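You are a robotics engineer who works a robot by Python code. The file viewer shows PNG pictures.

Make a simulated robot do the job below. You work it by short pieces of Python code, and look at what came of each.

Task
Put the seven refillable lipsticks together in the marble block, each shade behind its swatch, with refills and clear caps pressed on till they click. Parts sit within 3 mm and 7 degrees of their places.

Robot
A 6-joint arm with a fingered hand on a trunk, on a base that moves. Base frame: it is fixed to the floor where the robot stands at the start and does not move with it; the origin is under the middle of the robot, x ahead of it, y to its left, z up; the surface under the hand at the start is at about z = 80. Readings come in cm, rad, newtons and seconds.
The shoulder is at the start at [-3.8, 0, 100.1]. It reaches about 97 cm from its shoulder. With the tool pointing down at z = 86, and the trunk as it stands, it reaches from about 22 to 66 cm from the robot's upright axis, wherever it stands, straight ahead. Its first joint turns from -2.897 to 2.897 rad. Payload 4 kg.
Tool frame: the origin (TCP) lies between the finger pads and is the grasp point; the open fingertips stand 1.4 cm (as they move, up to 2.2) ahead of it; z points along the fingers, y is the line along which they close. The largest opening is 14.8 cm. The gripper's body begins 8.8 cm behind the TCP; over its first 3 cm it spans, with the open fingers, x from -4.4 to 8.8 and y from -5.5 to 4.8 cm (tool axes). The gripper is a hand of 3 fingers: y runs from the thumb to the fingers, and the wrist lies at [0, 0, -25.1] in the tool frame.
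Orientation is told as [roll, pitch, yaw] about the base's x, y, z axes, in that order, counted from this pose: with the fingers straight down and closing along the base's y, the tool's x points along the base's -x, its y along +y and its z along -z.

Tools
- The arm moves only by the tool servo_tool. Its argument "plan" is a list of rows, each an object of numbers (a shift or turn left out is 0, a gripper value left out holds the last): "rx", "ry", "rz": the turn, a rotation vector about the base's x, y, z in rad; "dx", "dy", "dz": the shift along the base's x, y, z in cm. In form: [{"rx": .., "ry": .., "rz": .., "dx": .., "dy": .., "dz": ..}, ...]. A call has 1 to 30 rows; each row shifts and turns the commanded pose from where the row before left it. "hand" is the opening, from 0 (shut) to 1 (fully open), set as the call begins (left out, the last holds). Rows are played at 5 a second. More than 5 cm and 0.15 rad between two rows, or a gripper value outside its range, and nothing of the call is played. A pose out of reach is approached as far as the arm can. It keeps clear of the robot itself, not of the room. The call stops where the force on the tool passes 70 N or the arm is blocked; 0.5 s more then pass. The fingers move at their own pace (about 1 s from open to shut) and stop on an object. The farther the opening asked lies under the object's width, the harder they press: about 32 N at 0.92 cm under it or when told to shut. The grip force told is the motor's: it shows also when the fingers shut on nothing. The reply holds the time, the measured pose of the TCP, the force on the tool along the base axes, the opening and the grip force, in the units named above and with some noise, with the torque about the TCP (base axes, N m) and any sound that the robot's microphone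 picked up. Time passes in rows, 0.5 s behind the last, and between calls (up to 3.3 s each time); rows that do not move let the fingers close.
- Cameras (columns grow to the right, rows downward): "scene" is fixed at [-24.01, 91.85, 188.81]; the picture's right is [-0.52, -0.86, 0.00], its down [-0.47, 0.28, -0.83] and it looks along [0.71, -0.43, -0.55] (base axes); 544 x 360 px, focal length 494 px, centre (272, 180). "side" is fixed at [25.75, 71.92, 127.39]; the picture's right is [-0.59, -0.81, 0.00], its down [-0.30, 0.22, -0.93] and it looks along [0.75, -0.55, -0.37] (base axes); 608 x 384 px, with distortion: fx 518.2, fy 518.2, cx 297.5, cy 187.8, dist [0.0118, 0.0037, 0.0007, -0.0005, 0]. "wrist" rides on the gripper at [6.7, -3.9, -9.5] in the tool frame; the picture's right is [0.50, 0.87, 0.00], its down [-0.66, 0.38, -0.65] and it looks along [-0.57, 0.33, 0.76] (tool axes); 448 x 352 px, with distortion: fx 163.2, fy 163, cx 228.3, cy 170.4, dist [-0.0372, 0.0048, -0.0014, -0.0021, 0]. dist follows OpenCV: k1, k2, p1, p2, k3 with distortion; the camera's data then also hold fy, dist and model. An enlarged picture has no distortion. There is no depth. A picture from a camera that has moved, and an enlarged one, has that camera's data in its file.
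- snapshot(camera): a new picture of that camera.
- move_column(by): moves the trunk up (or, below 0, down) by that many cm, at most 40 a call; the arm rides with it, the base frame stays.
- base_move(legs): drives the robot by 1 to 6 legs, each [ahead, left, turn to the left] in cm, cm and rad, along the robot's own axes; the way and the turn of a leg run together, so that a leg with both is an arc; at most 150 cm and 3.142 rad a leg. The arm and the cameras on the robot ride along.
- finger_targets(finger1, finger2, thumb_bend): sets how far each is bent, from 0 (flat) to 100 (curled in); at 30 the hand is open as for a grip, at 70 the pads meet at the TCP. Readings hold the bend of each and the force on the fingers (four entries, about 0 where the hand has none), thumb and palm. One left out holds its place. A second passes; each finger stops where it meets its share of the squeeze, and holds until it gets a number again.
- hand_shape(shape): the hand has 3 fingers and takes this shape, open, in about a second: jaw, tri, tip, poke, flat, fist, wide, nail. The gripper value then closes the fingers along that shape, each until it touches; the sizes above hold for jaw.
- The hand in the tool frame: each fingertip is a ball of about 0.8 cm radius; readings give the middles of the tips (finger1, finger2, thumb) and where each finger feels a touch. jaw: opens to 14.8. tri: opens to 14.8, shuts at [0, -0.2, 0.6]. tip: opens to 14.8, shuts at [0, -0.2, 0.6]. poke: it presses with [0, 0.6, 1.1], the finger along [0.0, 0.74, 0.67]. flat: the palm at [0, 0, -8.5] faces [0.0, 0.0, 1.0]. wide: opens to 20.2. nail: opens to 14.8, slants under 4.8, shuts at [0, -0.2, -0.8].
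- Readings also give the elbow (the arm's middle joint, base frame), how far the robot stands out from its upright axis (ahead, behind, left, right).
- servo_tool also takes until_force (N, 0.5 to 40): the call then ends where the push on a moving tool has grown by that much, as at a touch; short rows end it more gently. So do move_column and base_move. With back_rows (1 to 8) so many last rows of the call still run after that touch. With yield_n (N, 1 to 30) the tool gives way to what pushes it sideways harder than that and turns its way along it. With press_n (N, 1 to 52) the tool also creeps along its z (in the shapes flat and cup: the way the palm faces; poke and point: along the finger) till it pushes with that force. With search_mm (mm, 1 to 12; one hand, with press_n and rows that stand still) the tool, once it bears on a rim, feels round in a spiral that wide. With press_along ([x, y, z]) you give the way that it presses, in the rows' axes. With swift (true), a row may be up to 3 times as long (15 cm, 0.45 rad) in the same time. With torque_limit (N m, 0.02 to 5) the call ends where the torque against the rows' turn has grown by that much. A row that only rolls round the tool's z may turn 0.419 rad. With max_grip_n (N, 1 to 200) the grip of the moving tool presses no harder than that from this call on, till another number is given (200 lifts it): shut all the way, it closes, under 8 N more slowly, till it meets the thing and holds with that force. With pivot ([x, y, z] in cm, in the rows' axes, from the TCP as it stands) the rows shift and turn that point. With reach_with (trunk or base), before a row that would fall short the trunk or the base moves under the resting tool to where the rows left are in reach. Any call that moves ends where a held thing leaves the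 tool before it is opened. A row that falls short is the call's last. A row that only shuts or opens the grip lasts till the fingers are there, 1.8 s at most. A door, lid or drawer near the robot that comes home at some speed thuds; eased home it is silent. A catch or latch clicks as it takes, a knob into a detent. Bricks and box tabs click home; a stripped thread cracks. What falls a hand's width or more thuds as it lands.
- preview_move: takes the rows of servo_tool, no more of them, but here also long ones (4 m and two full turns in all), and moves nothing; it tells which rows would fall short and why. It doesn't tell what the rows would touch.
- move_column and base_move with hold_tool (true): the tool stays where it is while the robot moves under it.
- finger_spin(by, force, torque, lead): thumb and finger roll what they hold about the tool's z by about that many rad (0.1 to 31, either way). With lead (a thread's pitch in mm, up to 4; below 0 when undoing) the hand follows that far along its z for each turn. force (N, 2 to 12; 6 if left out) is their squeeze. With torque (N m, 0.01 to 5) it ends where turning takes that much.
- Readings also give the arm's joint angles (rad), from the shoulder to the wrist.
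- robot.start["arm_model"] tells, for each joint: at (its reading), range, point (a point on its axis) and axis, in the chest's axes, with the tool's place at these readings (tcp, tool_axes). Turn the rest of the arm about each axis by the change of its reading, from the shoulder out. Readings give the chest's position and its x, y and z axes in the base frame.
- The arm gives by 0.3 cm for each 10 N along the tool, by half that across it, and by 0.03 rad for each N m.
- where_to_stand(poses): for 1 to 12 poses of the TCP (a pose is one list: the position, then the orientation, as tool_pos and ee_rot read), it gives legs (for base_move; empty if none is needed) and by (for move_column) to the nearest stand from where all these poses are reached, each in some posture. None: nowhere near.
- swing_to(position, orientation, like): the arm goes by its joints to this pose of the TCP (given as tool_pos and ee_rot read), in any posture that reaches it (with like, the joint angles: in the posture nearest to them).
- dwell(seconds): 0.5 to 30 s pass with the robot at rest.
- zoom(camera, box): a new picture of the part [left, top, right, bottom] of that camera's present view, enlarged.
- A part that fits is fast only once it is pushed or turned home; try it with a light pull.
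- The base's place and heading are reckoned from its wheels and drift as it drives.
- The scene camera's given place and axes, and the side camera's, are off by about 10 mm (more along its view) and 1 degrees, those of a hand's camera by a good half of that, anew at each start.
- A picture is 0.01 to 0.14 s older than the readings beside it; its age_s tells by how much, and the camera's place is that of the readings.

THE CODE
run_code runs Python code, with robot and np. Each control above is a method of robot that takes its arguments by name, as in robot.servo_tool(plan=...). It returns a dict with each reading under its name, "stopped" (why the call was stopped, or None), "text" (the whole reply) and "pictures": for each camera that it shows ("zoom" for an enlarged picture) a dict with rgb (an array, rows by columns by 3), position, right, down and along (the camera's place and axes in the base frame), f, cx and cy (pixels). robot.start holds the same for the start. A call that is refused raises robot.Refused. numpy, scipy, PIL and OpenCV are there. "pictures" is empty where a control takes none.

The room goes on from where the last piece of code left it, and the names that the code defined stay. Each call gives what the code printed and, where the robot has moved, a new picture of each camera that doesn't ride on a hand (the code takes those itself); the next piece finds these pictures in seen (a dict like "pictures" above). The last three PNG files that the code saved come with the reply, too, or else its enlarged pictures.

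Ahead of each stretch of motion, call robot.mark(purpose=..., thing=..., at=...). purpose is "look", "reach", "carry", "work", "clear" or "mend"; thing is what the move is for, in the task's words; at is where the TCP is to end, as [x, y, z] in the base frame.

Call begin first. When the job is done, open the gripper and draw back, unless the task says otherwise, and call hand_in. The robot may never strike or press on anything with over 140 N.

Request:
begin()

```text
The code runs in /workdir/runs/start0.
time: 0.0
tool_pos: [39.1, 11.8, 100.22]
ee_rot: [0.0, 0.001, -0.002]
contact_force: [-0.3, 0.0, -0.6]
wrist_torque: [0.0, 0.01, -0.02]
grip_width: 14.79
gripper_force: 0.0
shape: jaw
bend: [30.0, 30.0, 30.0]
finger forces: [0.1, 0.1, 0.0, 0.0, 0.1, 0.0]
fingertips: [[7.08, 4.11, 0.55], [-7.11, 4.09, 0.57], [-0.07, -8.22, 0.62]]
joint angles: [-0.309, 0.014, 0.0, 1.791, -0.065, 1.148, -1.241]
elbow: [7.82, 1.39, 135.77]
trunk travel left (down, up): [-15.0, 16.7]
robot x, y, heading: [-0.03, 0.43, 0.001]
stands out: [47.3, 31.6, 34.5, 26.0]
chest position: [-6.61, 0.01, 100.6]
chest axes: [[0.9806, 0.0, -0.196], [0.0, 1.0, 0.0], [0.196, 0.0, 0.9806]]
at 0 s; pictures: scene, side
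```

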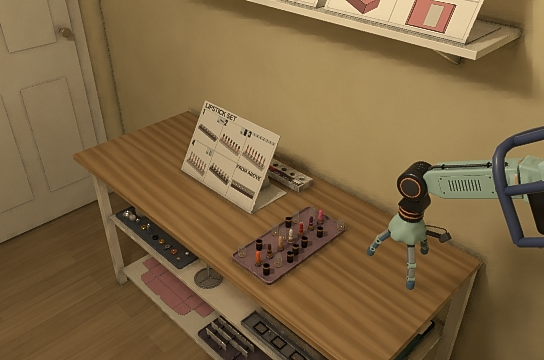

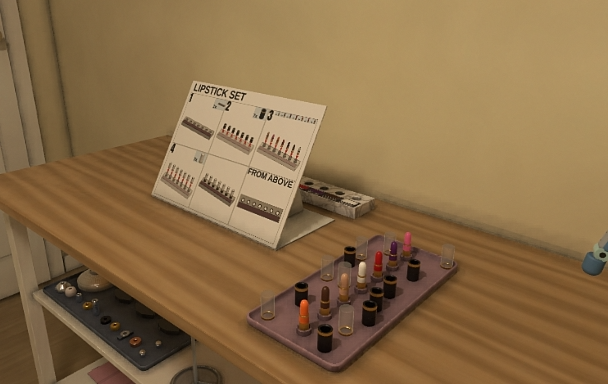

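```python
import numpy as np
from PIL import Image
print(robot.start.keys())
print(robot.start['arm_model'])
for k,v in robot.start['pictures'].items():
    print(k,{a:b for a,b in v.items() if a!='rgb'})
def save(p,name):
    Image.fromarray(p['rgb']).save(name)
r=robot.zoom(camera='side',box=[145,70,335,255]); p=r['pictures']['zoom']; print(p['rgb'].shape,{a:b for a,b in p.items() if a!='rgb'}); save(p,'card.png')
r=robot.zoom(camera='side',box=[240,220,470,380]); save(r['pictures']['zoom'],'tray.png')
r=robot.zoom(camera='side',box=[290,160,390,230]); save(r['pictures']['zoom'],'block.png')
```

```text
dict_keys(['stopped', 'text', 'time', 'tool_pos', 'ee_rot', 'contact_force', 'wrist_torque', 'grip_width', 'gripper_force', 'shape', 'bend', 'finger forces', 'fingertips', 'joint angles', 'elbow', 'trunk travel left (down, up)', 'robot x, y, heading', 'stands out', 'chest position', 'chest axes', 'pictures', 'arm_model'])
{'at': [-0.30875, 0.01396, 0.0, 1.79106, -0.06545, 1.14912, -1.24075], 'range': [[-2.86234, 2.86234], [-1.46608, 2.05949], [0.0, 0.0], [0.03491, 2.56563], [-2.86234, 2.86234], [-2.00713, 2.00713], [-3.00197, 3.00197]], 'point': [[3.0, 0.0, -16.75], [3.0, 0.0, 0.0], [3.15, 0.05, 11.23], [7.12, 1.31, 37.38], [18.21, 4.85, 38.52], [39.99, 11.8, 33.06], [41.36, 11.8, 26.2]], 'axis': [[0.0, 0.0, -1.0], [-0.3039, 0.9527, 0.0], [0.0, 0.0, 0.0], [-0.3039, 0.9527, 0.0], [0.9267, 0.2956, -0.232], [-0.3177, 0.9461, -0.0636], [0.1962, -0.0001, -0.9806]], 'slides': [False, False, False, False, False, False, False], 'tcp': [44.91, 11.8, 8.48], 'tool_axes': [[-0.9806, 0.0, -0.1962], [0.0, 1.0, -0.0001], [0.1962, -0.0001, -0.9806]]}
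scene {'position': array([-24.01,  91.85, 188.81]), 'right': array([-0.5159, -0.8567,  0.    ]), 'down': array([-0.4727,  0.2847, -0.8339]), 'along': array([ 0.7144, -0.4302, -0.5518]), 'f': 494.5, 'cx': 272.0, 'cy': 180.0, 'age_s': 0.025}
wrist {'position': array([ 32.21,   8.02, 109.56]), 'right': array([-5.007e-01,  8.656e-01,  4.000e-04]), 'down': array([0.655 , 0.3785, 0.654 ]), 'along': array([ 0.5659,  0.3276, -0.7565]), 'f': 163.2, 'cx': 228.3, 'cy': 170.4, 'fy': 163.0, 'dist': array([-0.0372,  0.0048, -0.0014, -0.0021,  0.    ]), 'model': 'radial', 'age_s': 0.051}
side {'position': array([ 25.75,  71.92, 127.39]), 'right': array([-0.5908, -0.8069,  0.    ]), 'down': array([-0.2968,  0.2173, -0.9299]), 'along': array([ 0.7503, -0.5493, -0.3678]), 'f': 518.2, 'cx': 297.5, 'cy': 187.8, 'fy': 518.2, 'dist': array([ 0.0118,  0.0037,  0.0007, -0.0005,  0.    ]), 'model': 'radial', 'age_s': 0.038}
(384, 608, 3) {'position': array([ 25.75,  71.92, 127.39]), 'right': array([-0.5908, -0.8069,  0.    ]), 'down': array([-0.2968,  0.2173, -0.9299]), 'along': array([ 0.7503, -0.5493, -0.3678]), 'f': 1075.8, 'cx': 423.0, 'cy': 244.4, 'age_s': 0.038}
at 0 s; pictures: card.png, tray.png, block.png
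```

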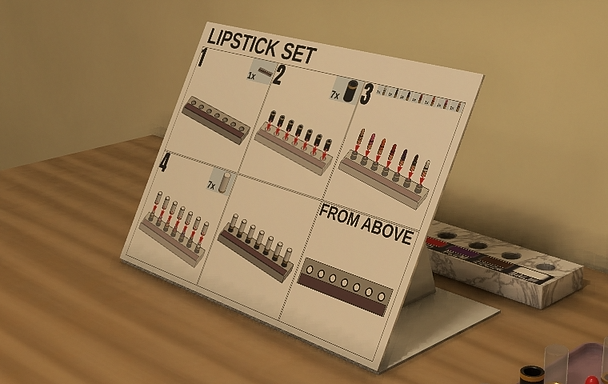

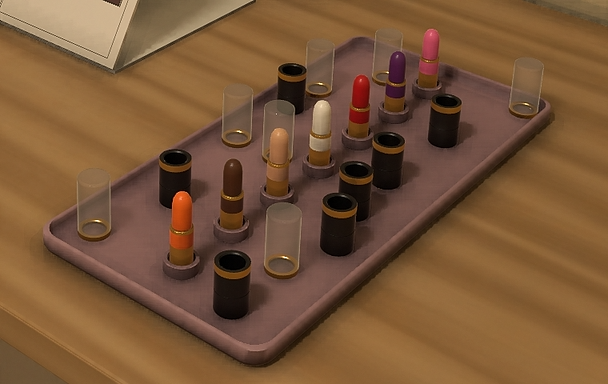

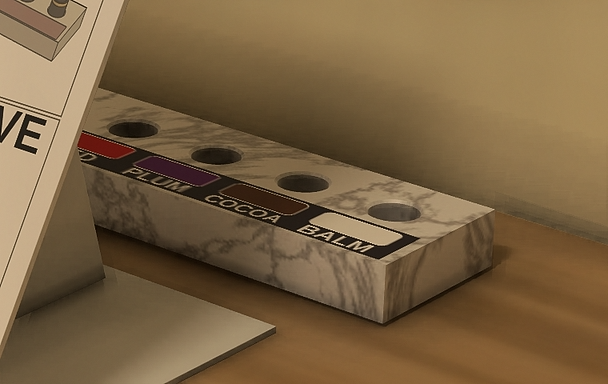

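```python
r=robot.zoom(camera='side',box=[170,85,270,155]); save(r['pictures']['zoom'],'c1.png')
r=robot.zoom(camera='side',box=[240,100,340,175]); save(r['pictures']['zoom'],'c2.png')
r=robot.zoom(camera='side',box=[150,140,300,235]); save(r['pictures']['zoom'],'c3.png')
```

```text
at 0 s; pictures: c1.png, c2.png, c3.png
```

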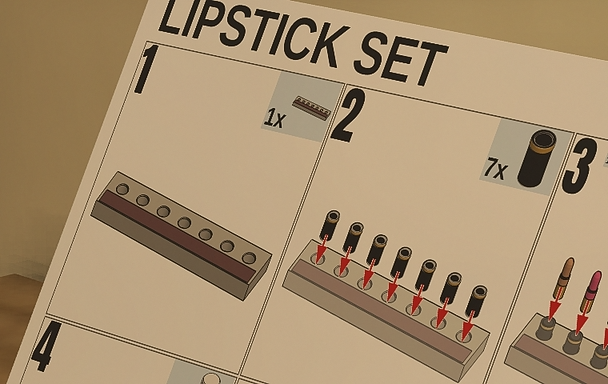

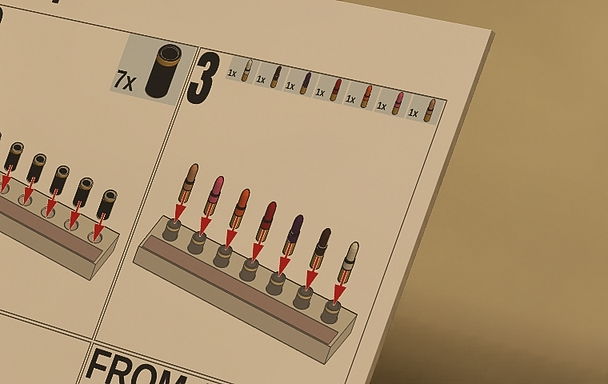

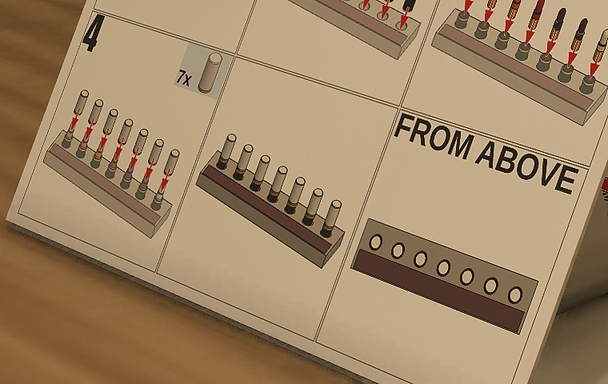

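```python
r=robot.zoom(camera='scene',box=[170,90,360,290]); save(r['pictures']['zoom'],'s1.png')
r=robot.zoom(camera='scene',box=[240,145,330,205]); save(r['pictures']['zoom'],'s2.png')
r=robot.snapshot(camera='wrist'); Image.fromarray(r['pictures']['wrist']['rgb']).resize((896,704),Image.LANCZOS).save('w.png')
```

```text
at 0 s; pictures: s1.png, s2.png, w.png
```

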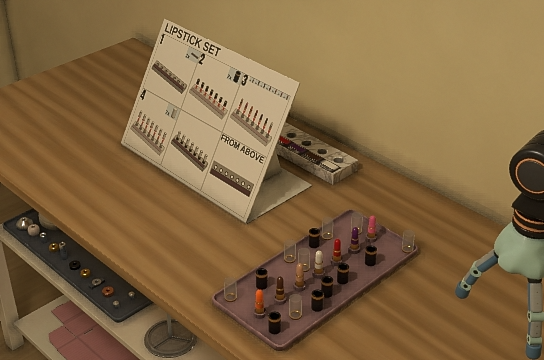

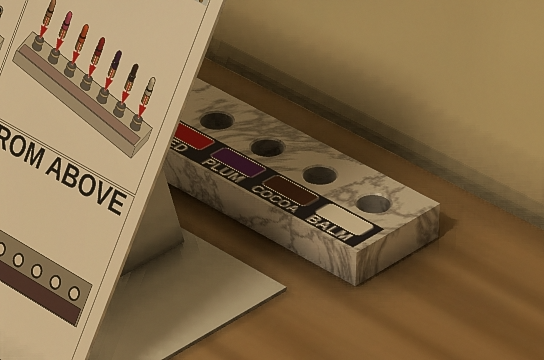

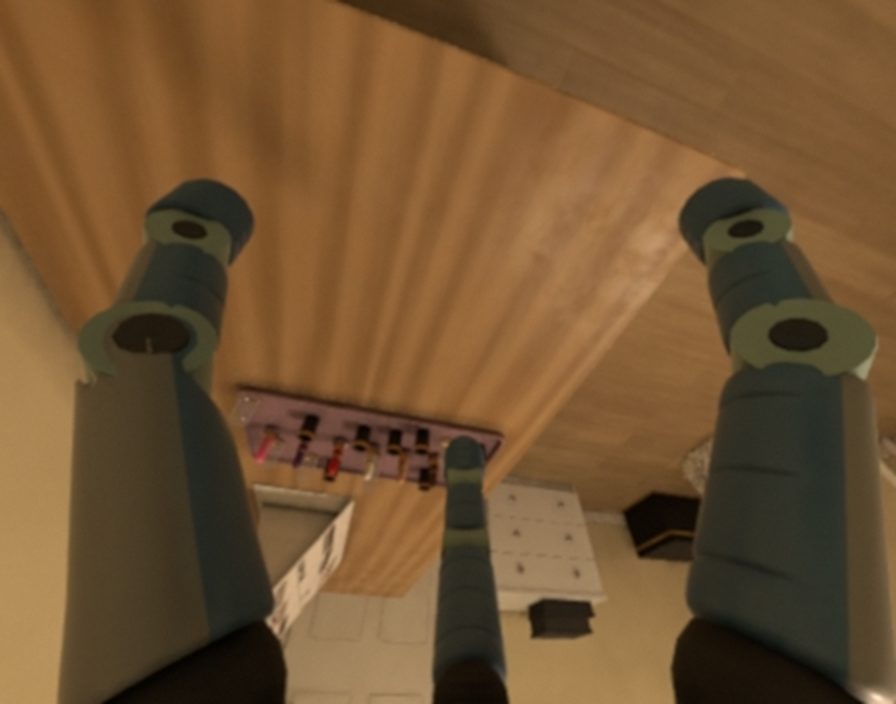

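```python
import cv2
def ray(p,u,v):
    if 'dist' in p and p.get('dist') is not None:
        K=np.array([[p['f'],0,p['cx']],[0,p.get('fy',p['f']),p['cy']],[0,0,1.]])
        xy=cv2.undistortPoints(np.array([[[u,v]]],float),K,np.array(p['dist'],float))[0,0]
    else:
        xy=np.array([(u-p['cx'])/p['f'],(v-p['cy'])/p['f']])
    d=np.array(p['along'])+xy[0]*np.array(p['right'])+xy[1]*np.array(p['down'])
    return np.array(p['position'],float),d/np.linalg.norm(d)
def onz(p,u,v,z):
    o,d=ray(p,u,v); return o+d*(z-o[2])/d[2]
def proj(p,X):
    X=np.atleast_2d(X)-np.array(p['position'])
    c=np.stack([X@p['right'],X@p['down'],X@p['along']],1)
    x=c[:,0]/c[:,2]; y=c[:,1]/c[:,2]
    if 'dist' in p and p.get('dist') is not None:
        k1,k2,p1,p2,k3=p['dist']; r2=x*x+y*y; g=1+k1*r2+k2*r2*r2+k3*r2**3
        x,y=x*g+2*p1*x*y+p2*(r2+2*x*x), y*g+p1*(r2+2*y*y)+2*p2*x*y
    return np.stack([p['f']*x+p['cx'],p.get('fy',p['f'])*y+p['cy']],1)
def tri(rs):
    A=np.zeros((3,3));b=np.zeros(3)
    for o,d in rs:
        M=np.eye(3)-np.outer(d,d);A+=M;b+=M@o
    X=np.linalg.solve(A,b)
    return X,[float(np.linalg.norm((np.eye(3)-np.outer(d,d))@(X-o))) for o,d in rs]
np.set_printoptions(precision=2,suppress=True)
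S=robot.start['pictures']['scene'];D=robot.start['pictures']['side'];W=robot.start['pictures']['wrist']
for n,(u,v) in dict(t1=(75,155),t2=(190,111),t3=(482,263),t4=(360,360),tray1=(232,256),tray2=(269,284),tray3=(346,227),tray4=(310,206),card1=(180,170),card2=(251,215),card3=(285,192),blk=(299,192),blk2=(312,185)).items():
    print(n,onz(S,u,v,80))
for n,(u,v) in dict(tray1=(247,320),tray2=(338,373),tray3=(460,267),tray4=(380,236),card1=(151,195),card2=(276,250),card3=(334,220),blk=(355,219),blk2=(374,209)).items():
    print(n,onz(D,u,v,80))
print(tri([ray(S,205,100),ray(D,193,81)]),tri([ray(S,280,134),ray(D,327,106)]))
```

```text
t1 [177.5  69.8  80. ]
t2 [192.37   9.92  80.  ]
t3 [ 41.42 -25.53  80.  ]
t4 [33.3  30.91 80.  ]
tray1 [85.36 41.1  80.  ]
tray2 [68.48 37.22 80.  ]
tray3 [78.11  0.23 80.  ]
tray4 [94.71  3.97 80.  ]
card1 [142.77  35.59  80.  ]
card2 [101.19  25.29  80.  ]
card3 [107.12   7.05  80.  ]
blk [104.34   2.44  80.  ]
blk2 [105.71  -4.61  80.  ]
tray1 [83.13 39.36 80.  ]
tray2 [66.3  35.68 80.  ]
tray3 [74.1   0.42 80.  ]
tray4 [91.34  3.32 80.  ]
card1 [139.41  32.27  80.  ]
card2 [98.83 23.5  80.  ]
card3 [102.61   5.93  80.  ]
blk [100.33   1.94  80.  ]
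blk2 [101.77  -5.1   80.  ]
(array([148.16,  17.5 , 104.67]), [2.153199838715033, 2.1531998387150124]) (array([105.4 ,   8.58, 105.44]), [1.9533858379931106, 1.9533858379931281])
at 0 s; pictures: none, as the robot has not moved
```

```python
r=robot.zoom(camera='scene',box=[340,100,544,310]); Zr=r['pictures']['zoom']; save(Zr,'s1.png')
r=robot.zoom(camera='scene',box=[230,0,544,120]); Zs=r['pictures']['zoom']; save(Zs,'s2.png')
import json
def wts(poses):
    r=robot.where_to_stand(poses=poses)
    print(r['text'] if isinstance(r,dict) and 'text' in r else r)
    return r
wts([[103,-2,84,0,0,-1.34]])
wts([[128,4,84,0,0,-1.34]])
r=wts([[103,-2,84,0,0,-1.34],[128,4,84,0,0,-1.34],[70,33,84,0,0,-1.34],[77,2,84,0,0,-1.34]])
print(r)
```

```text
legs: [[112.5, -60.0, 0.0]]
by: 10.0
legs: [[120.0, -52.5, 0.0], [0.0, 0.0, -1.047]]
by: 10.0
legs: None
by: None
{'stopped': None, 'text': 'legs: None\nby: None', 'legs': None, 'by': None, 'pictures': {}}
at 0 s; pictures: scene, side, s1.png, s2.png
```

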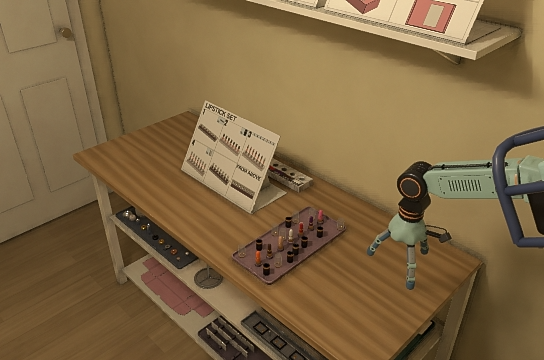

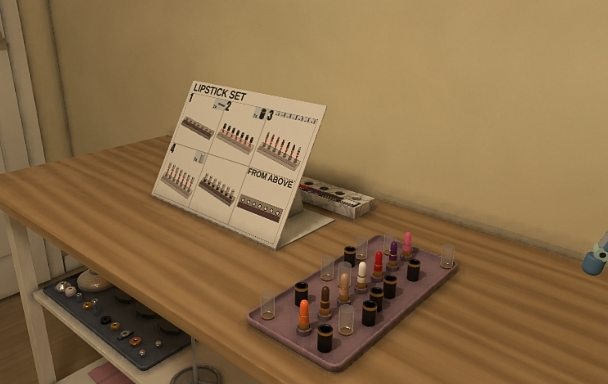

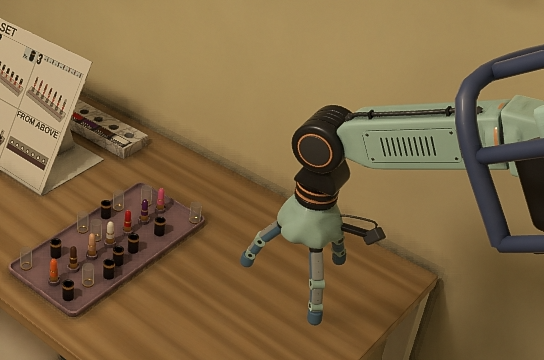

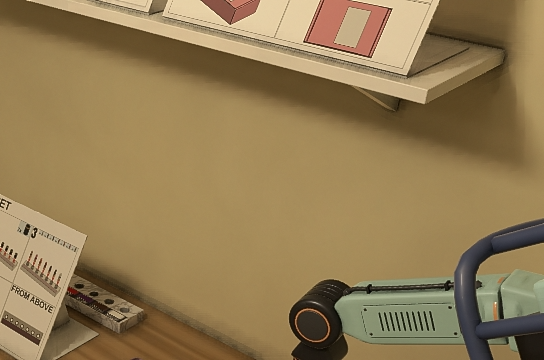

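```python
print('floor corner',onz(S,120,137,0), onz(S,107,180,0), onz(S,0,243,0))
print('leg',onz(S,120,283,0))
P0=np.array([39.1,11.8,100.22])
def pv(dp,rv=(0,0,0)):
    r=robot.preview_move(plan=[dict(dx=float(dp[0]),dy=float(dp[1]),dz=float(dp[2]),rx=float(rv[0]),ry=float(rv[1]),rz=float(rv[2]))])
    return r
for x in (64,68,72,76,80,85,90):
    r=pv(np.array([x,0,84])-P0); print(x,r['text'])
print(r)
for y in (64,68,72,76,80):
    r=pv(np.array([0,-y,84])-P0,(0,0,-1.57)); print('right',y,r['text'])
```

```text
floor corner [336.08  16.36  -0.  ] [279.34  42.46   0.  ] [245.11 114.03   0.  ]
leg [177.56  63.86   0.  ]
64 every row is in reach
fingertips at the last pose, as now bent (base frame): [[56.8, 4.1, 83.4], [71.0, 4.1, 83.4], [63.9, -8.2, 83.4]]
68 every row is in reach
fingertips at the last pose, as now bent (base frame): [[60.8, 4.1, 83.4], [75.0, 4.1, 83.4], [67.9, -8.2, 83.4]]
72 would fall short: row 1 (row 1: the arm is stretched; short by 4.7 cm and 0.0 rad; no clear posture reaches the last pose from here; it does with the base 10.0 cm ahead and 0.0 to the left; it does with the tool turned by [0.0, -0.524, 0.0] rad about the base axes; with reach_with the robot looks for a place from which the rows are in reach)
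fingertips at the last pose, as now bent (base frame): [[64.8, 4.1, 83.4], [79.0, 4.1, 83.4], [71.9, -8.2, 83.4]]
76 would fall short: row 1 (row 1: the arm is stretched; short by 9.4 cm and 0.0 rad; no clear posture reaches the last pose from here; it does with the base 20.0 cm ahead and 0.0 to the left; it does with the tool turned by [0.0, -0.524, 0.0] rad about the base axes; with reach_with the robot looks for a place from which the rows are in reach)
fingertips at the last pose, as now bent (base frame): [[68.8, 4.1, 83.4], [83.0, 4.1, 83.4], [75.9, -8.2, 83.4]]
80 would fall short: row 1 (row 1: the arm is stretched; short by 14.0 cm and 0.0 rad; no clear posture reaches the last pose from here; it does with the base 20.0 cm ahead and 0.0 to the left; with reach_with the robot looks for a place from which the rows are in reach)
fingertips at the last pose, as now bent (base frame): [[72.8, 4.1, 83.4], [87.0, 4.1, 83.4], [79.9, -8.2, 83.4]]
85 would fall short: row 1 (row 1: the arm is stretched; short by 19.5 cm and 0.0 rad; no clear posture reaches the last pose from here; it does with the base 20.0 cm ahead and 0.0 to the left and the trunk moved by 15.0; with reach_with the robot looks for a place from which the rows are in reach)
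fingertips at the last pose, as now bent (base frame): [[77.8, 4.1, 83.4], [92.0, 4.1, 83.4], [84.9, -8.2, 83.4]]
90 would fall short: row 1 (row 1: the arm is stretched; short by 24.9 cm and 0.0 rad; no clear posture reaches the last pose from here; it does with the base 30.0 cm ahead and 0.0 to the left; with reach_with the robot looks for a place from which the rows are in reach)
fingertips at the last pose, as now bent (base frame): [[82.8, 4.1, 83.4], [97.0, 4.1, 83.4], [89.9, -8.2, 83.4]]
{'stopped': None, 'text': 'would fall short: row 1 (row 1: the arm is stretched; short by 24.9 cm and 0.0 rad; no clear posture reaches the last pose from here; it does with the base 30.0 cm ahead and 0.0 to the left; with reach_with the robot looks for a place from which the rows are in reach)\nfingertips at the last pose, as now bent (base frame): [[82.8, 4.1, 83.4], [97.0, 4.1, 83.4], [89.9, -8.2, 83.4]]', 'would fall short': 'row 1 (row 1: the arm is stretched; short by 24.9 cm and 0.0 rad; no clear posture reaches the last pose from here; it does with the base 30.0 cm ahead and 0.0 to the left; with reach_with the robot looks for a place from which the rows are in reach)', 'fingertips at the last pose, as now bent (base frame)': [[82.8, 4.1, 83.4], [97.0, 4.1, 83.4], [89.9, -8.2, 83.4]], 'pictures': {}}
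right 64 every row is in reach
fingertips at the last pose, as now bent (base frame): [[4.0, -56.9, 83.4], [4.0, -71.1, 83.4], [-8.3, -64.0, 83.4]]
right 68 every row is in reach
fingertips at the last pose, as now bent (base frame): [[4.0, -60.9, 83.4], [4.0, -75.1, 83.4], [-8.3, -68.0, 83.4]]
right 72 would fall short: row 1 (row 1: the arm is stretched; short by 0.4 cm and 0.0 rad; the last pose is in reach with the trunk moved by 5.0 cm; with reach_with the robot looks for a place from which the rows are in reach)
fingertips at the last pose, as now bent (base frame): [[4.0, -64.9, 83.4], [4.0, -79.1, 83.4], [-8.3, -72.0, 83.4]]
right 76 would fall short: row 1 (row 1: the arm is stretched; short by 4.9 cm and 0.07 rad; no clear posture reaches the last pose from here; it does with the base 0.0 cm ahead and -10.0 to the left; it does with the tool turned by [-0.524, 0.0, 0.0] rad about the base axes; with reach_with the robot looks for a place from which the rows are in reach)
fingertips at the last pose, as now bent (base frame): [[4.0, -68.9, 83.4], [4.0, -83.1, 83.4], [-8.3, -76.0, 83.4]]
right 80 would fall short: row 1 (row 1: the arm is stretched; short by 9.7 cm and 0.14 rad; no clear posture reaches the last pose from here; it does with the base 0.0 cm ahead and -20.0 to the left; with reach_with the robot looks for a place from which the rows are in reach)
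fingertips at the last pose, as now bent (base frame): [[4.0, -72.9, 83.4], [4.0, -87.1, 83.4], [-8.3, -80.0, 83.4]]
at 0 s; pictures: scene, side
```

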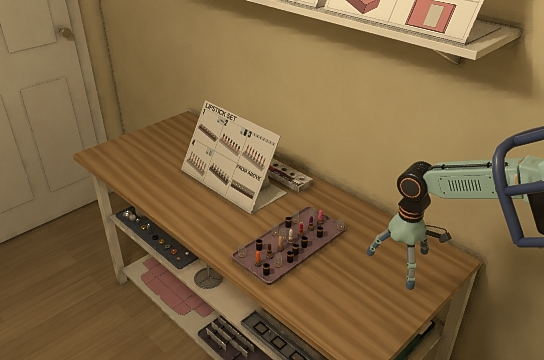

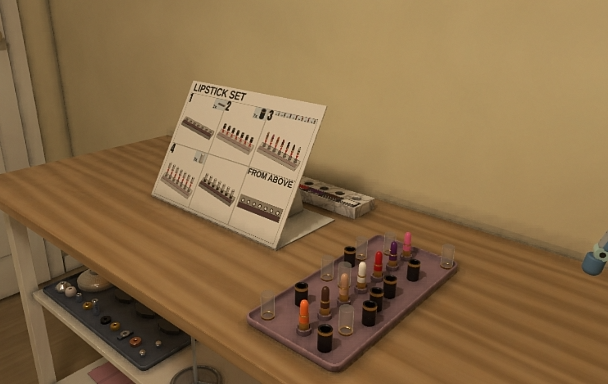

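```python
def gam(p,name,g=0.6,s=1.5):
    a=(p['rgb']/255.)**g
    im=Image.fromarray((a*255).astype(np.uint8)); im=im.resize((int(im.width*s),int(im.height*s)),Image.LANCZOS); im.save(name)
r=robot.zoom(camera='scene',box=[0,0,300,250]); Z1=r['pictures']['zoom']; gam(Z1,'s1.png')
r=robot.zoom(camera='scene',box=[330,200,544,360]); Z2=r['pictures']['zoom']; gam(Z2,'s2.png')
gam(D,'s3.png')
print(onz(S,544,360,0),onz(S,544,200,0))
```

```text
[ 33.07 -84.26   0.  ] [ 108.69 -195.11    0.  ]
at 0 s; pictures: s1.png, s2.png, s3.png
```

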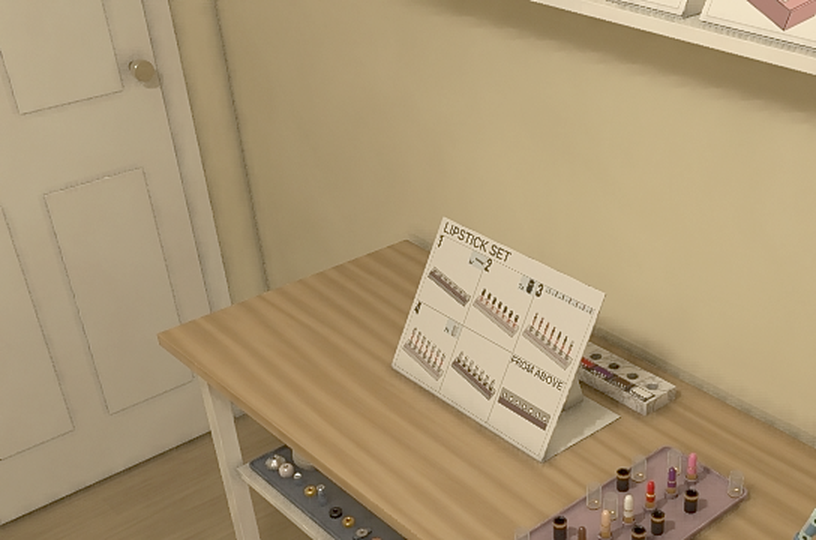

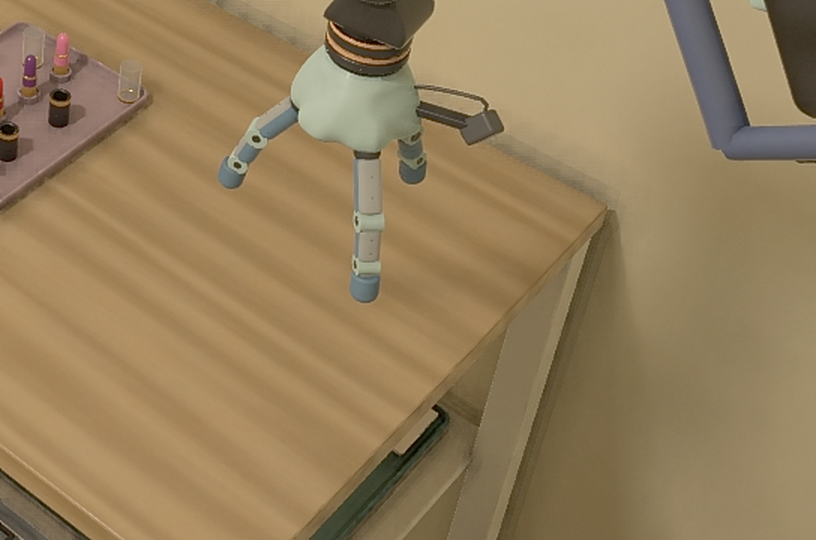

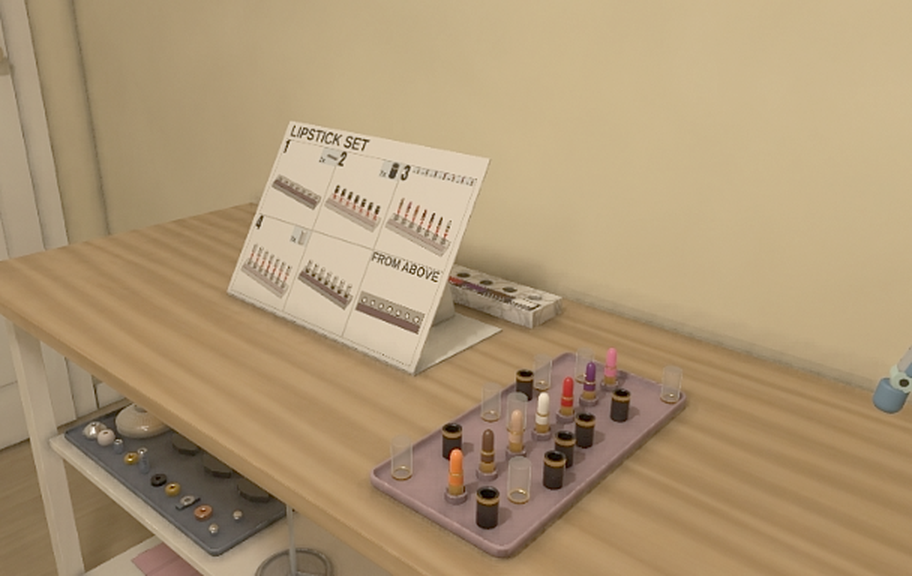

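```python
import time
th=np.radians(13.8); U=np.array([np.cos(th),np.sin(th),0]); V=np.array([-np.sin(th),np.cos(th),0])
E0=np.array([33.3,30.9,0])
def uv(P): 
    P=np.array([P[0],P[1],0.])-E0; return np.array([P@U,P@V])
def xy(u,v,z): 
    P=E0+u*U+v*V; P[2]=z; return P
for n,P in dict(far=(177.5,69.8),back=(41.4,-25.5),back2=(192.4,9.9),blk=(104.3,2.4),card=(101.2,25.3),card2=(142.8,35.6),tray=(68.5,37.2),tray2=(78.1,.2)).items(): print(n,uv(P))
t=time.time()
for u in (70,85):
  for v in (-10,-20,-25,-30,-35,-40,-45):
    P=xy(u,v,84)
    r=robot.where_to_stand(poses=[[*map(float,P),0,0,-1.33]])
    L=r['legs']
    if L: print(u,v,L,r['by'],uv(L[0][:2]),np.hypot(L[0][0]-P[0],L[0][1]-P[1]).round(1),round(time.time()-t))
    else: print(u,v,L)
```

```text
far [149.32   3.38]
back [ -5.59 -56.7 ]
back2 [149.5  -58.34]
blk [ 62.15 -44.61]
card [ 64.6  -21.63]
card2 [107.46 -21.56]
tray [35.69 -2.28]
tray2 [ 36.18 -40.5 ]
70 -10 [[52.5, 60.0, 0.0]] 10.0 [25.59 23.68] 55.7 0
70 -20 [[67.5, 67.5, 0.0]] 0.0 [41.94 27.39] 55.1 1
70 -25 [[75.0, 67.5, 0.0]] 0.0 [49.23 25.6 ] 54.7 1
70 -30 [[82.5, 67.5, 0.0]] 0.0 [56.51 23.81] 55.5 1
70 -35 [[90.0, 67.5, 0.0]] 10.0 [63.79 22.02] 57.4 2
70 -40 [[90.0, 67.5, 0.0]] 10.0 [63.79 22.02] 62.3 2
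70 -45 [[120.0, -52.5, 0.0], [0.0, 0.0, -1.047]] 10.0 [  64.3  -101.67] 57.0 2
85 -10 [[75.0, 67.5, 0.0]] 0.0 [49.23 25.6 ] 50.5 2
85 -20 [[82.5, 67.5, 0.0]] 0.0 [56.51 23.81] 52.3 3
85 -25 [[90.0, 67.5, 0.0]] 0.0 [63.79 22.02] 51.6 3
85 -30 [[90.0, 67.5, 0.0]] 10.0 [63.79 22.02] 56.2 3
85 -35 [[120.0, 75.0, 0.0]] 10.0 [94.72 22.15] 58.0 4
85 -40 [[120.0, 75.0, 0.0]] 10.0 [94.72 22.15] 62.9 4
85 -45 [[120.0, -52.5, 0.0], [0.0, 0.0, -1.047]] 10.0 [  64.3  -101.67] 60.3 4
at 0 s; pictures: scene, side
```

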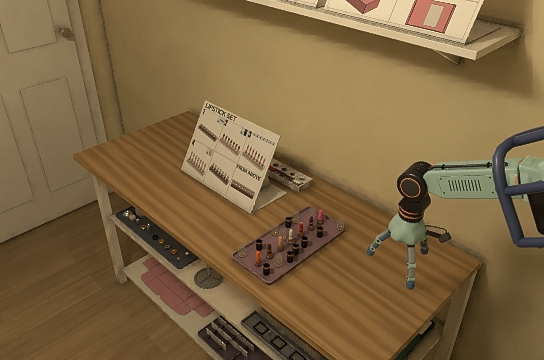

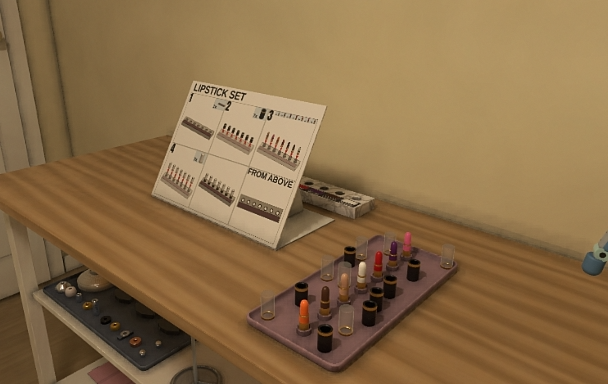

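```python
res={}
t=time.time()
for u in np.arange(45,150,3.0):
  for v in (-36,-39,-41,-43,-45,-47):
    P=xy(u,v,84)
    r=robot.where_to_stand(poses=[[*map(float,P),0,0,-1.33]])
    L=r['legs']
    if L:
        h=sum(l[2] for l in L); X=np.sum([l[:2] for l in L],0)
        k=(round(X[0],1),round(X[1],1),round(h,2),r['by'])
        res.setdefault(k,[]).append((u,v,float(np.hypot(X[0]-P[0],X[1]-P[1]).round(1))))
for k,vv in sorted(res.items(),key=lambda kv:uv(kv[0])[1]):
    if uv(k)[1]>-30: print(k,uv(k),min(x[1] for x in vv),max(x[2] for x in vv),len(vv))
print(time.time()-t)
```

```text
(np.float64(90.0), np.float64(67.5), 0.0, 10.0) [63.79 22.02] -41 66.2 35
(np.float64(120.0), np.float64(75.0), 0.0, 10.0) [94.72 22.15] -45 67.5 47
(np.float64(120.0), np.float64(75.0), 0.26, 10.0) [94.72 22.15] -45 67.9 2
(np.float64(52.5), np.float64(60.0), 0.0, 10.0) [25.59 23.68] -39 65.6 1
(np.float64(82.5), np.float64(67.5), 0.0, 10.0) [56.51 23.81] -36 60.9 2
55.39309740066528
at 0 s; pictures: scene, side
```

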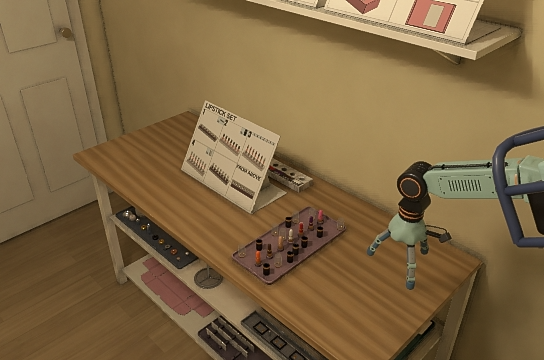

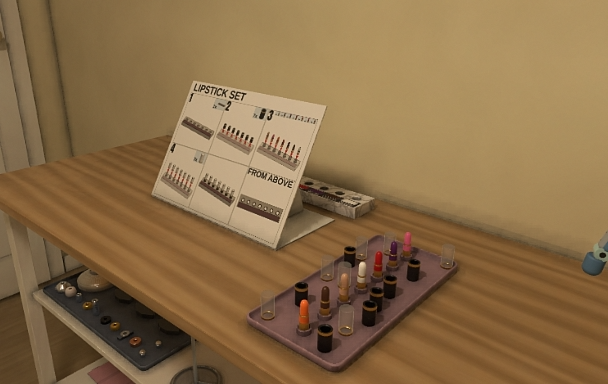

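```python
def zoom(cam,box):
    return robot.zoom(camera=cam,box=[float(b) for b in box])['pictures']['zoom']
from PIL import ImageDraw
def show(p,name,s=2,g=0.75,pts=None,grid=True,labels=None):
    a=((p['rgb']/255.)**g*255).astype(np.uint8)
    im=Image.fromarray(a).resize((int(a.shape[1]*s),int(a.shape[0]*s)),Image.BICUBIC)
    d=ImageDraw.Draw(im)
    if grid:
        for x in range(0,a.shape[1],50):
            d.line([((x+.5)*s,0),((x+.5)*s,8)],fill=(0,255,255)); d.text(((x+.5)*s+2,8),str(x),fill=(0,255,255))
        for y in range(0,a.shape[0],50):
            d.line([(0,(y+.5)*s),(8,(y+.5)*s)],fill=(0,255,255)); d.text((10,(y+.5)*s-4),str(y),fill=(0,255,255))
    if pts is not None:
        for i,(x,y) in enumerate(pts):
            x=(x+.5)*s;y=(y+.5)*s
            d.line([(x-4,y),(x+4,y)],fill=(0,255,0)); d.line([(x,y-4),(x,y+4)],fill=(0,255,0))
            if labels is not None: d.text((x+4,y+2),str(labels[i]),fill=(0,255,0))
    im.save(name)
ZS_tray=zoom('scene',[226,200,352,288]); show(ZS_tray,'a.png')
ZD_tray=zoom('side',[240,225,470,378]); show(ZD_tray,'b.png')
ZS_hand=zoom('scene',[350,210,470,295]); show(ZS_hand,'c.png')
for p in (ZS_tray,ZD_tray,ZS_hand): print(p['f'],p['cx'],p['cy'],p['rgb'].shape)
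```

```text
2023.1 202.5 -81.8 (360, 544, 3)
1304.1 159.4 -93.5 (384, 608, 3)
2094.5 -312.5 -127.1 (360, 544, 3)
at 0 s; pictures: a.png, b.png, c.png
```

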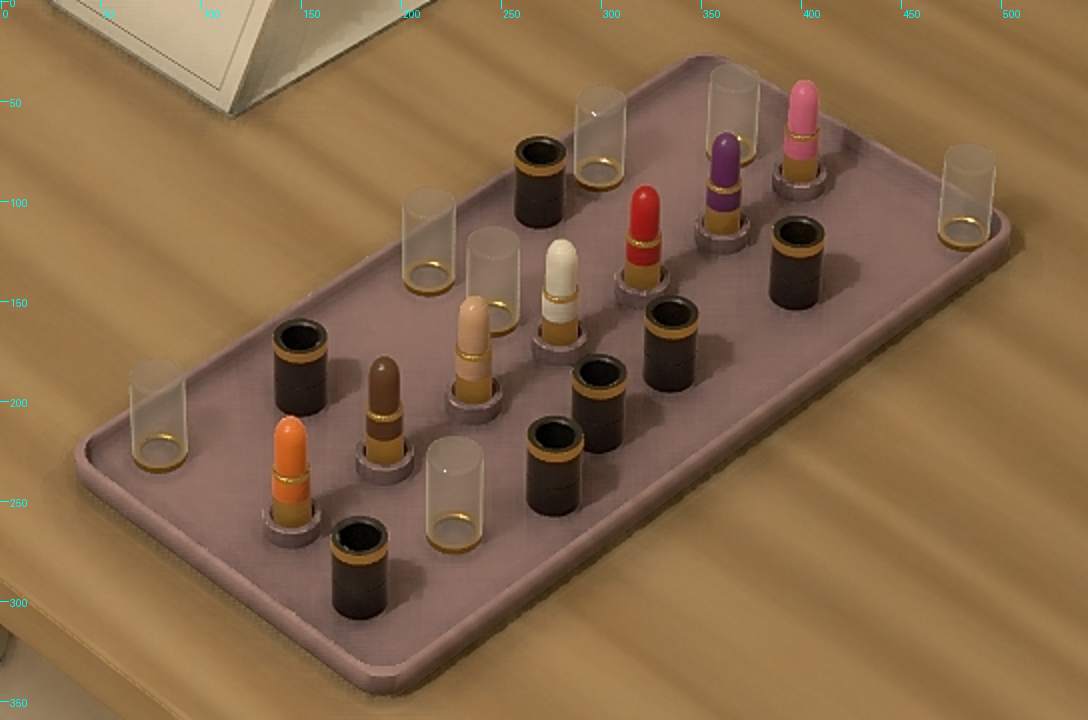

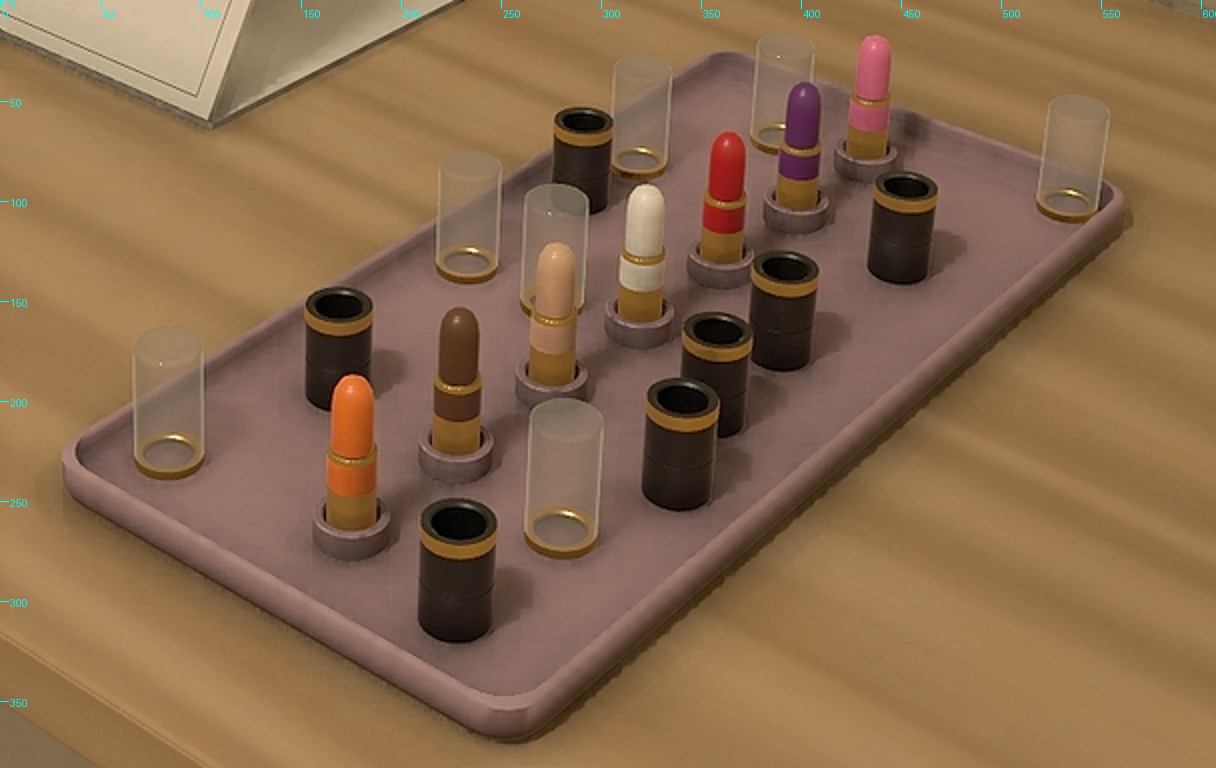

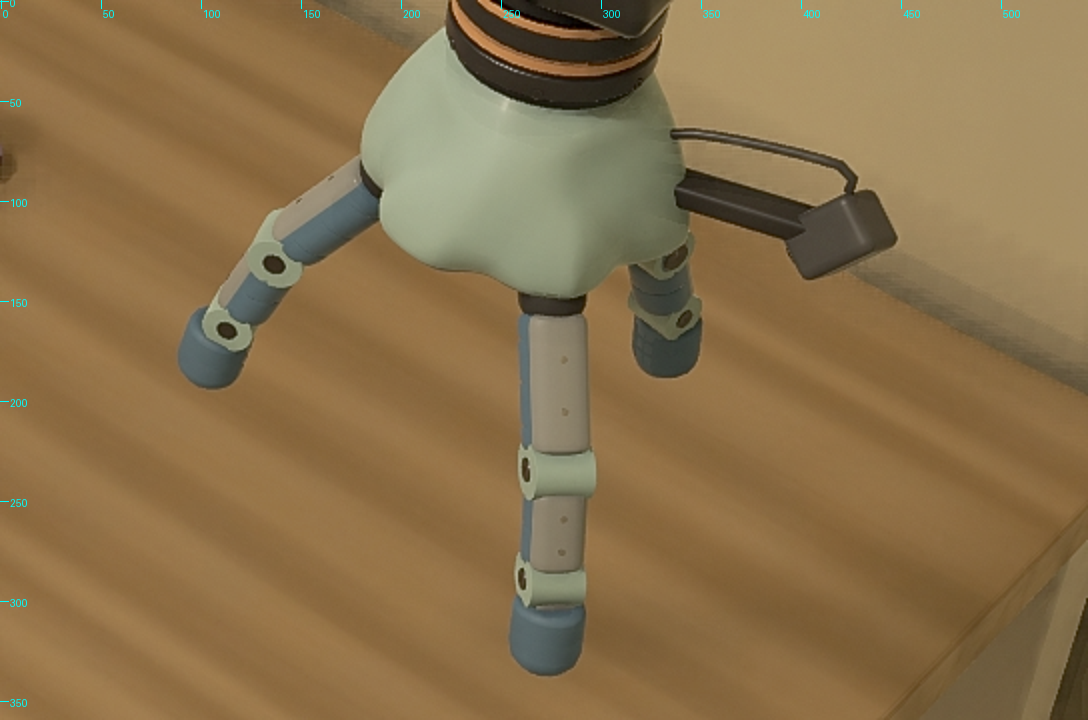

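```python
ZS_blk=zoom('scene',[232,150,323,216]); show(ZS_blk,'a.png')
ZD_blk=zoom('side',[270,170,385,252]); show(ZD_blk,'b.png')
ZS_card=zoom('scene',[65,90,290,220]); show(ZS_card,'c.png')
```

```text
at 0 s; pictures: a.png, b.png, c.png
```

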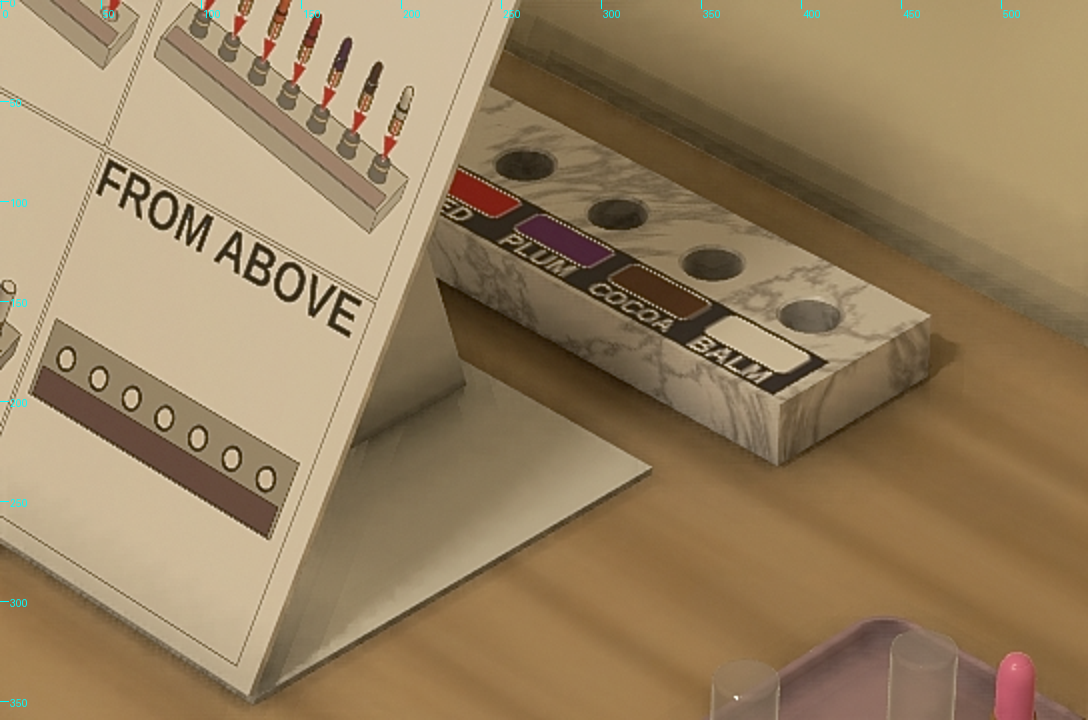

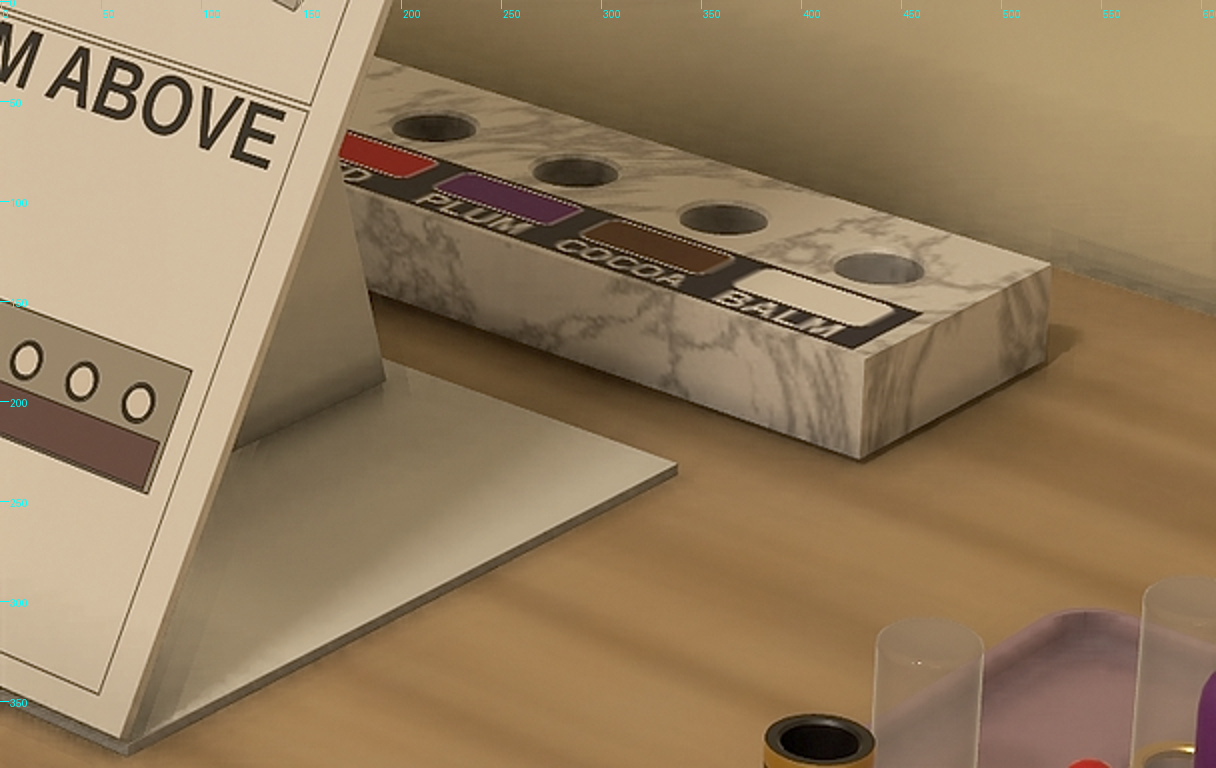

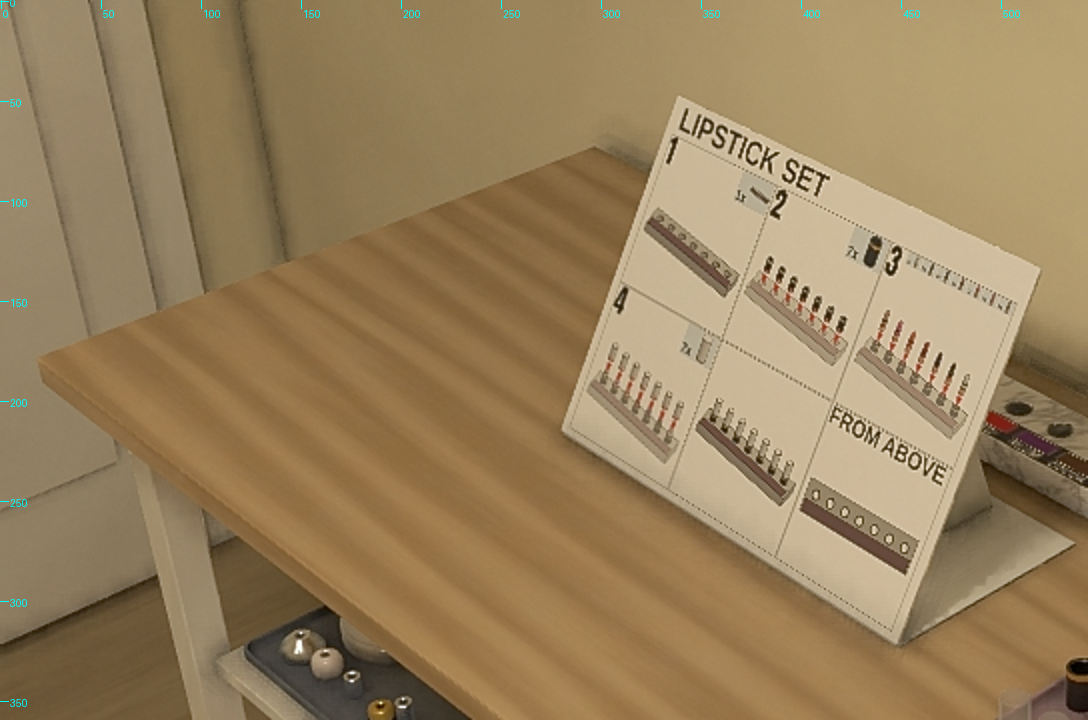

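```python
ZD_card=zoom('side',[0,70,340,260]); show(ZD_card,'a.png')
ZW_tray=zoom('wrist',[110,180,270,310]); show(ZW_tray,'b.png')
ZD_hand=zoom('side',[506,220,608,290]); show(ZD_hand,'c.png',s=1)
print({a:b for a,b in ZW_tray.items() if a!='rgb'})
```

```text
{'position': array([ 32.21,   8.02, 109.56]), 'right': array([-0.5 ,  0.87,  0.  ]), 'down': array([0.66, 0.38, 0.65]), 'along': array([ 0.57,  0.33, -0.76]), 'f': 420.9, 'cx': 326.4, 'cy': -25.1, 'age_s': 0.051}
at 0 s; pictures: a.png, b.png, c.png
```

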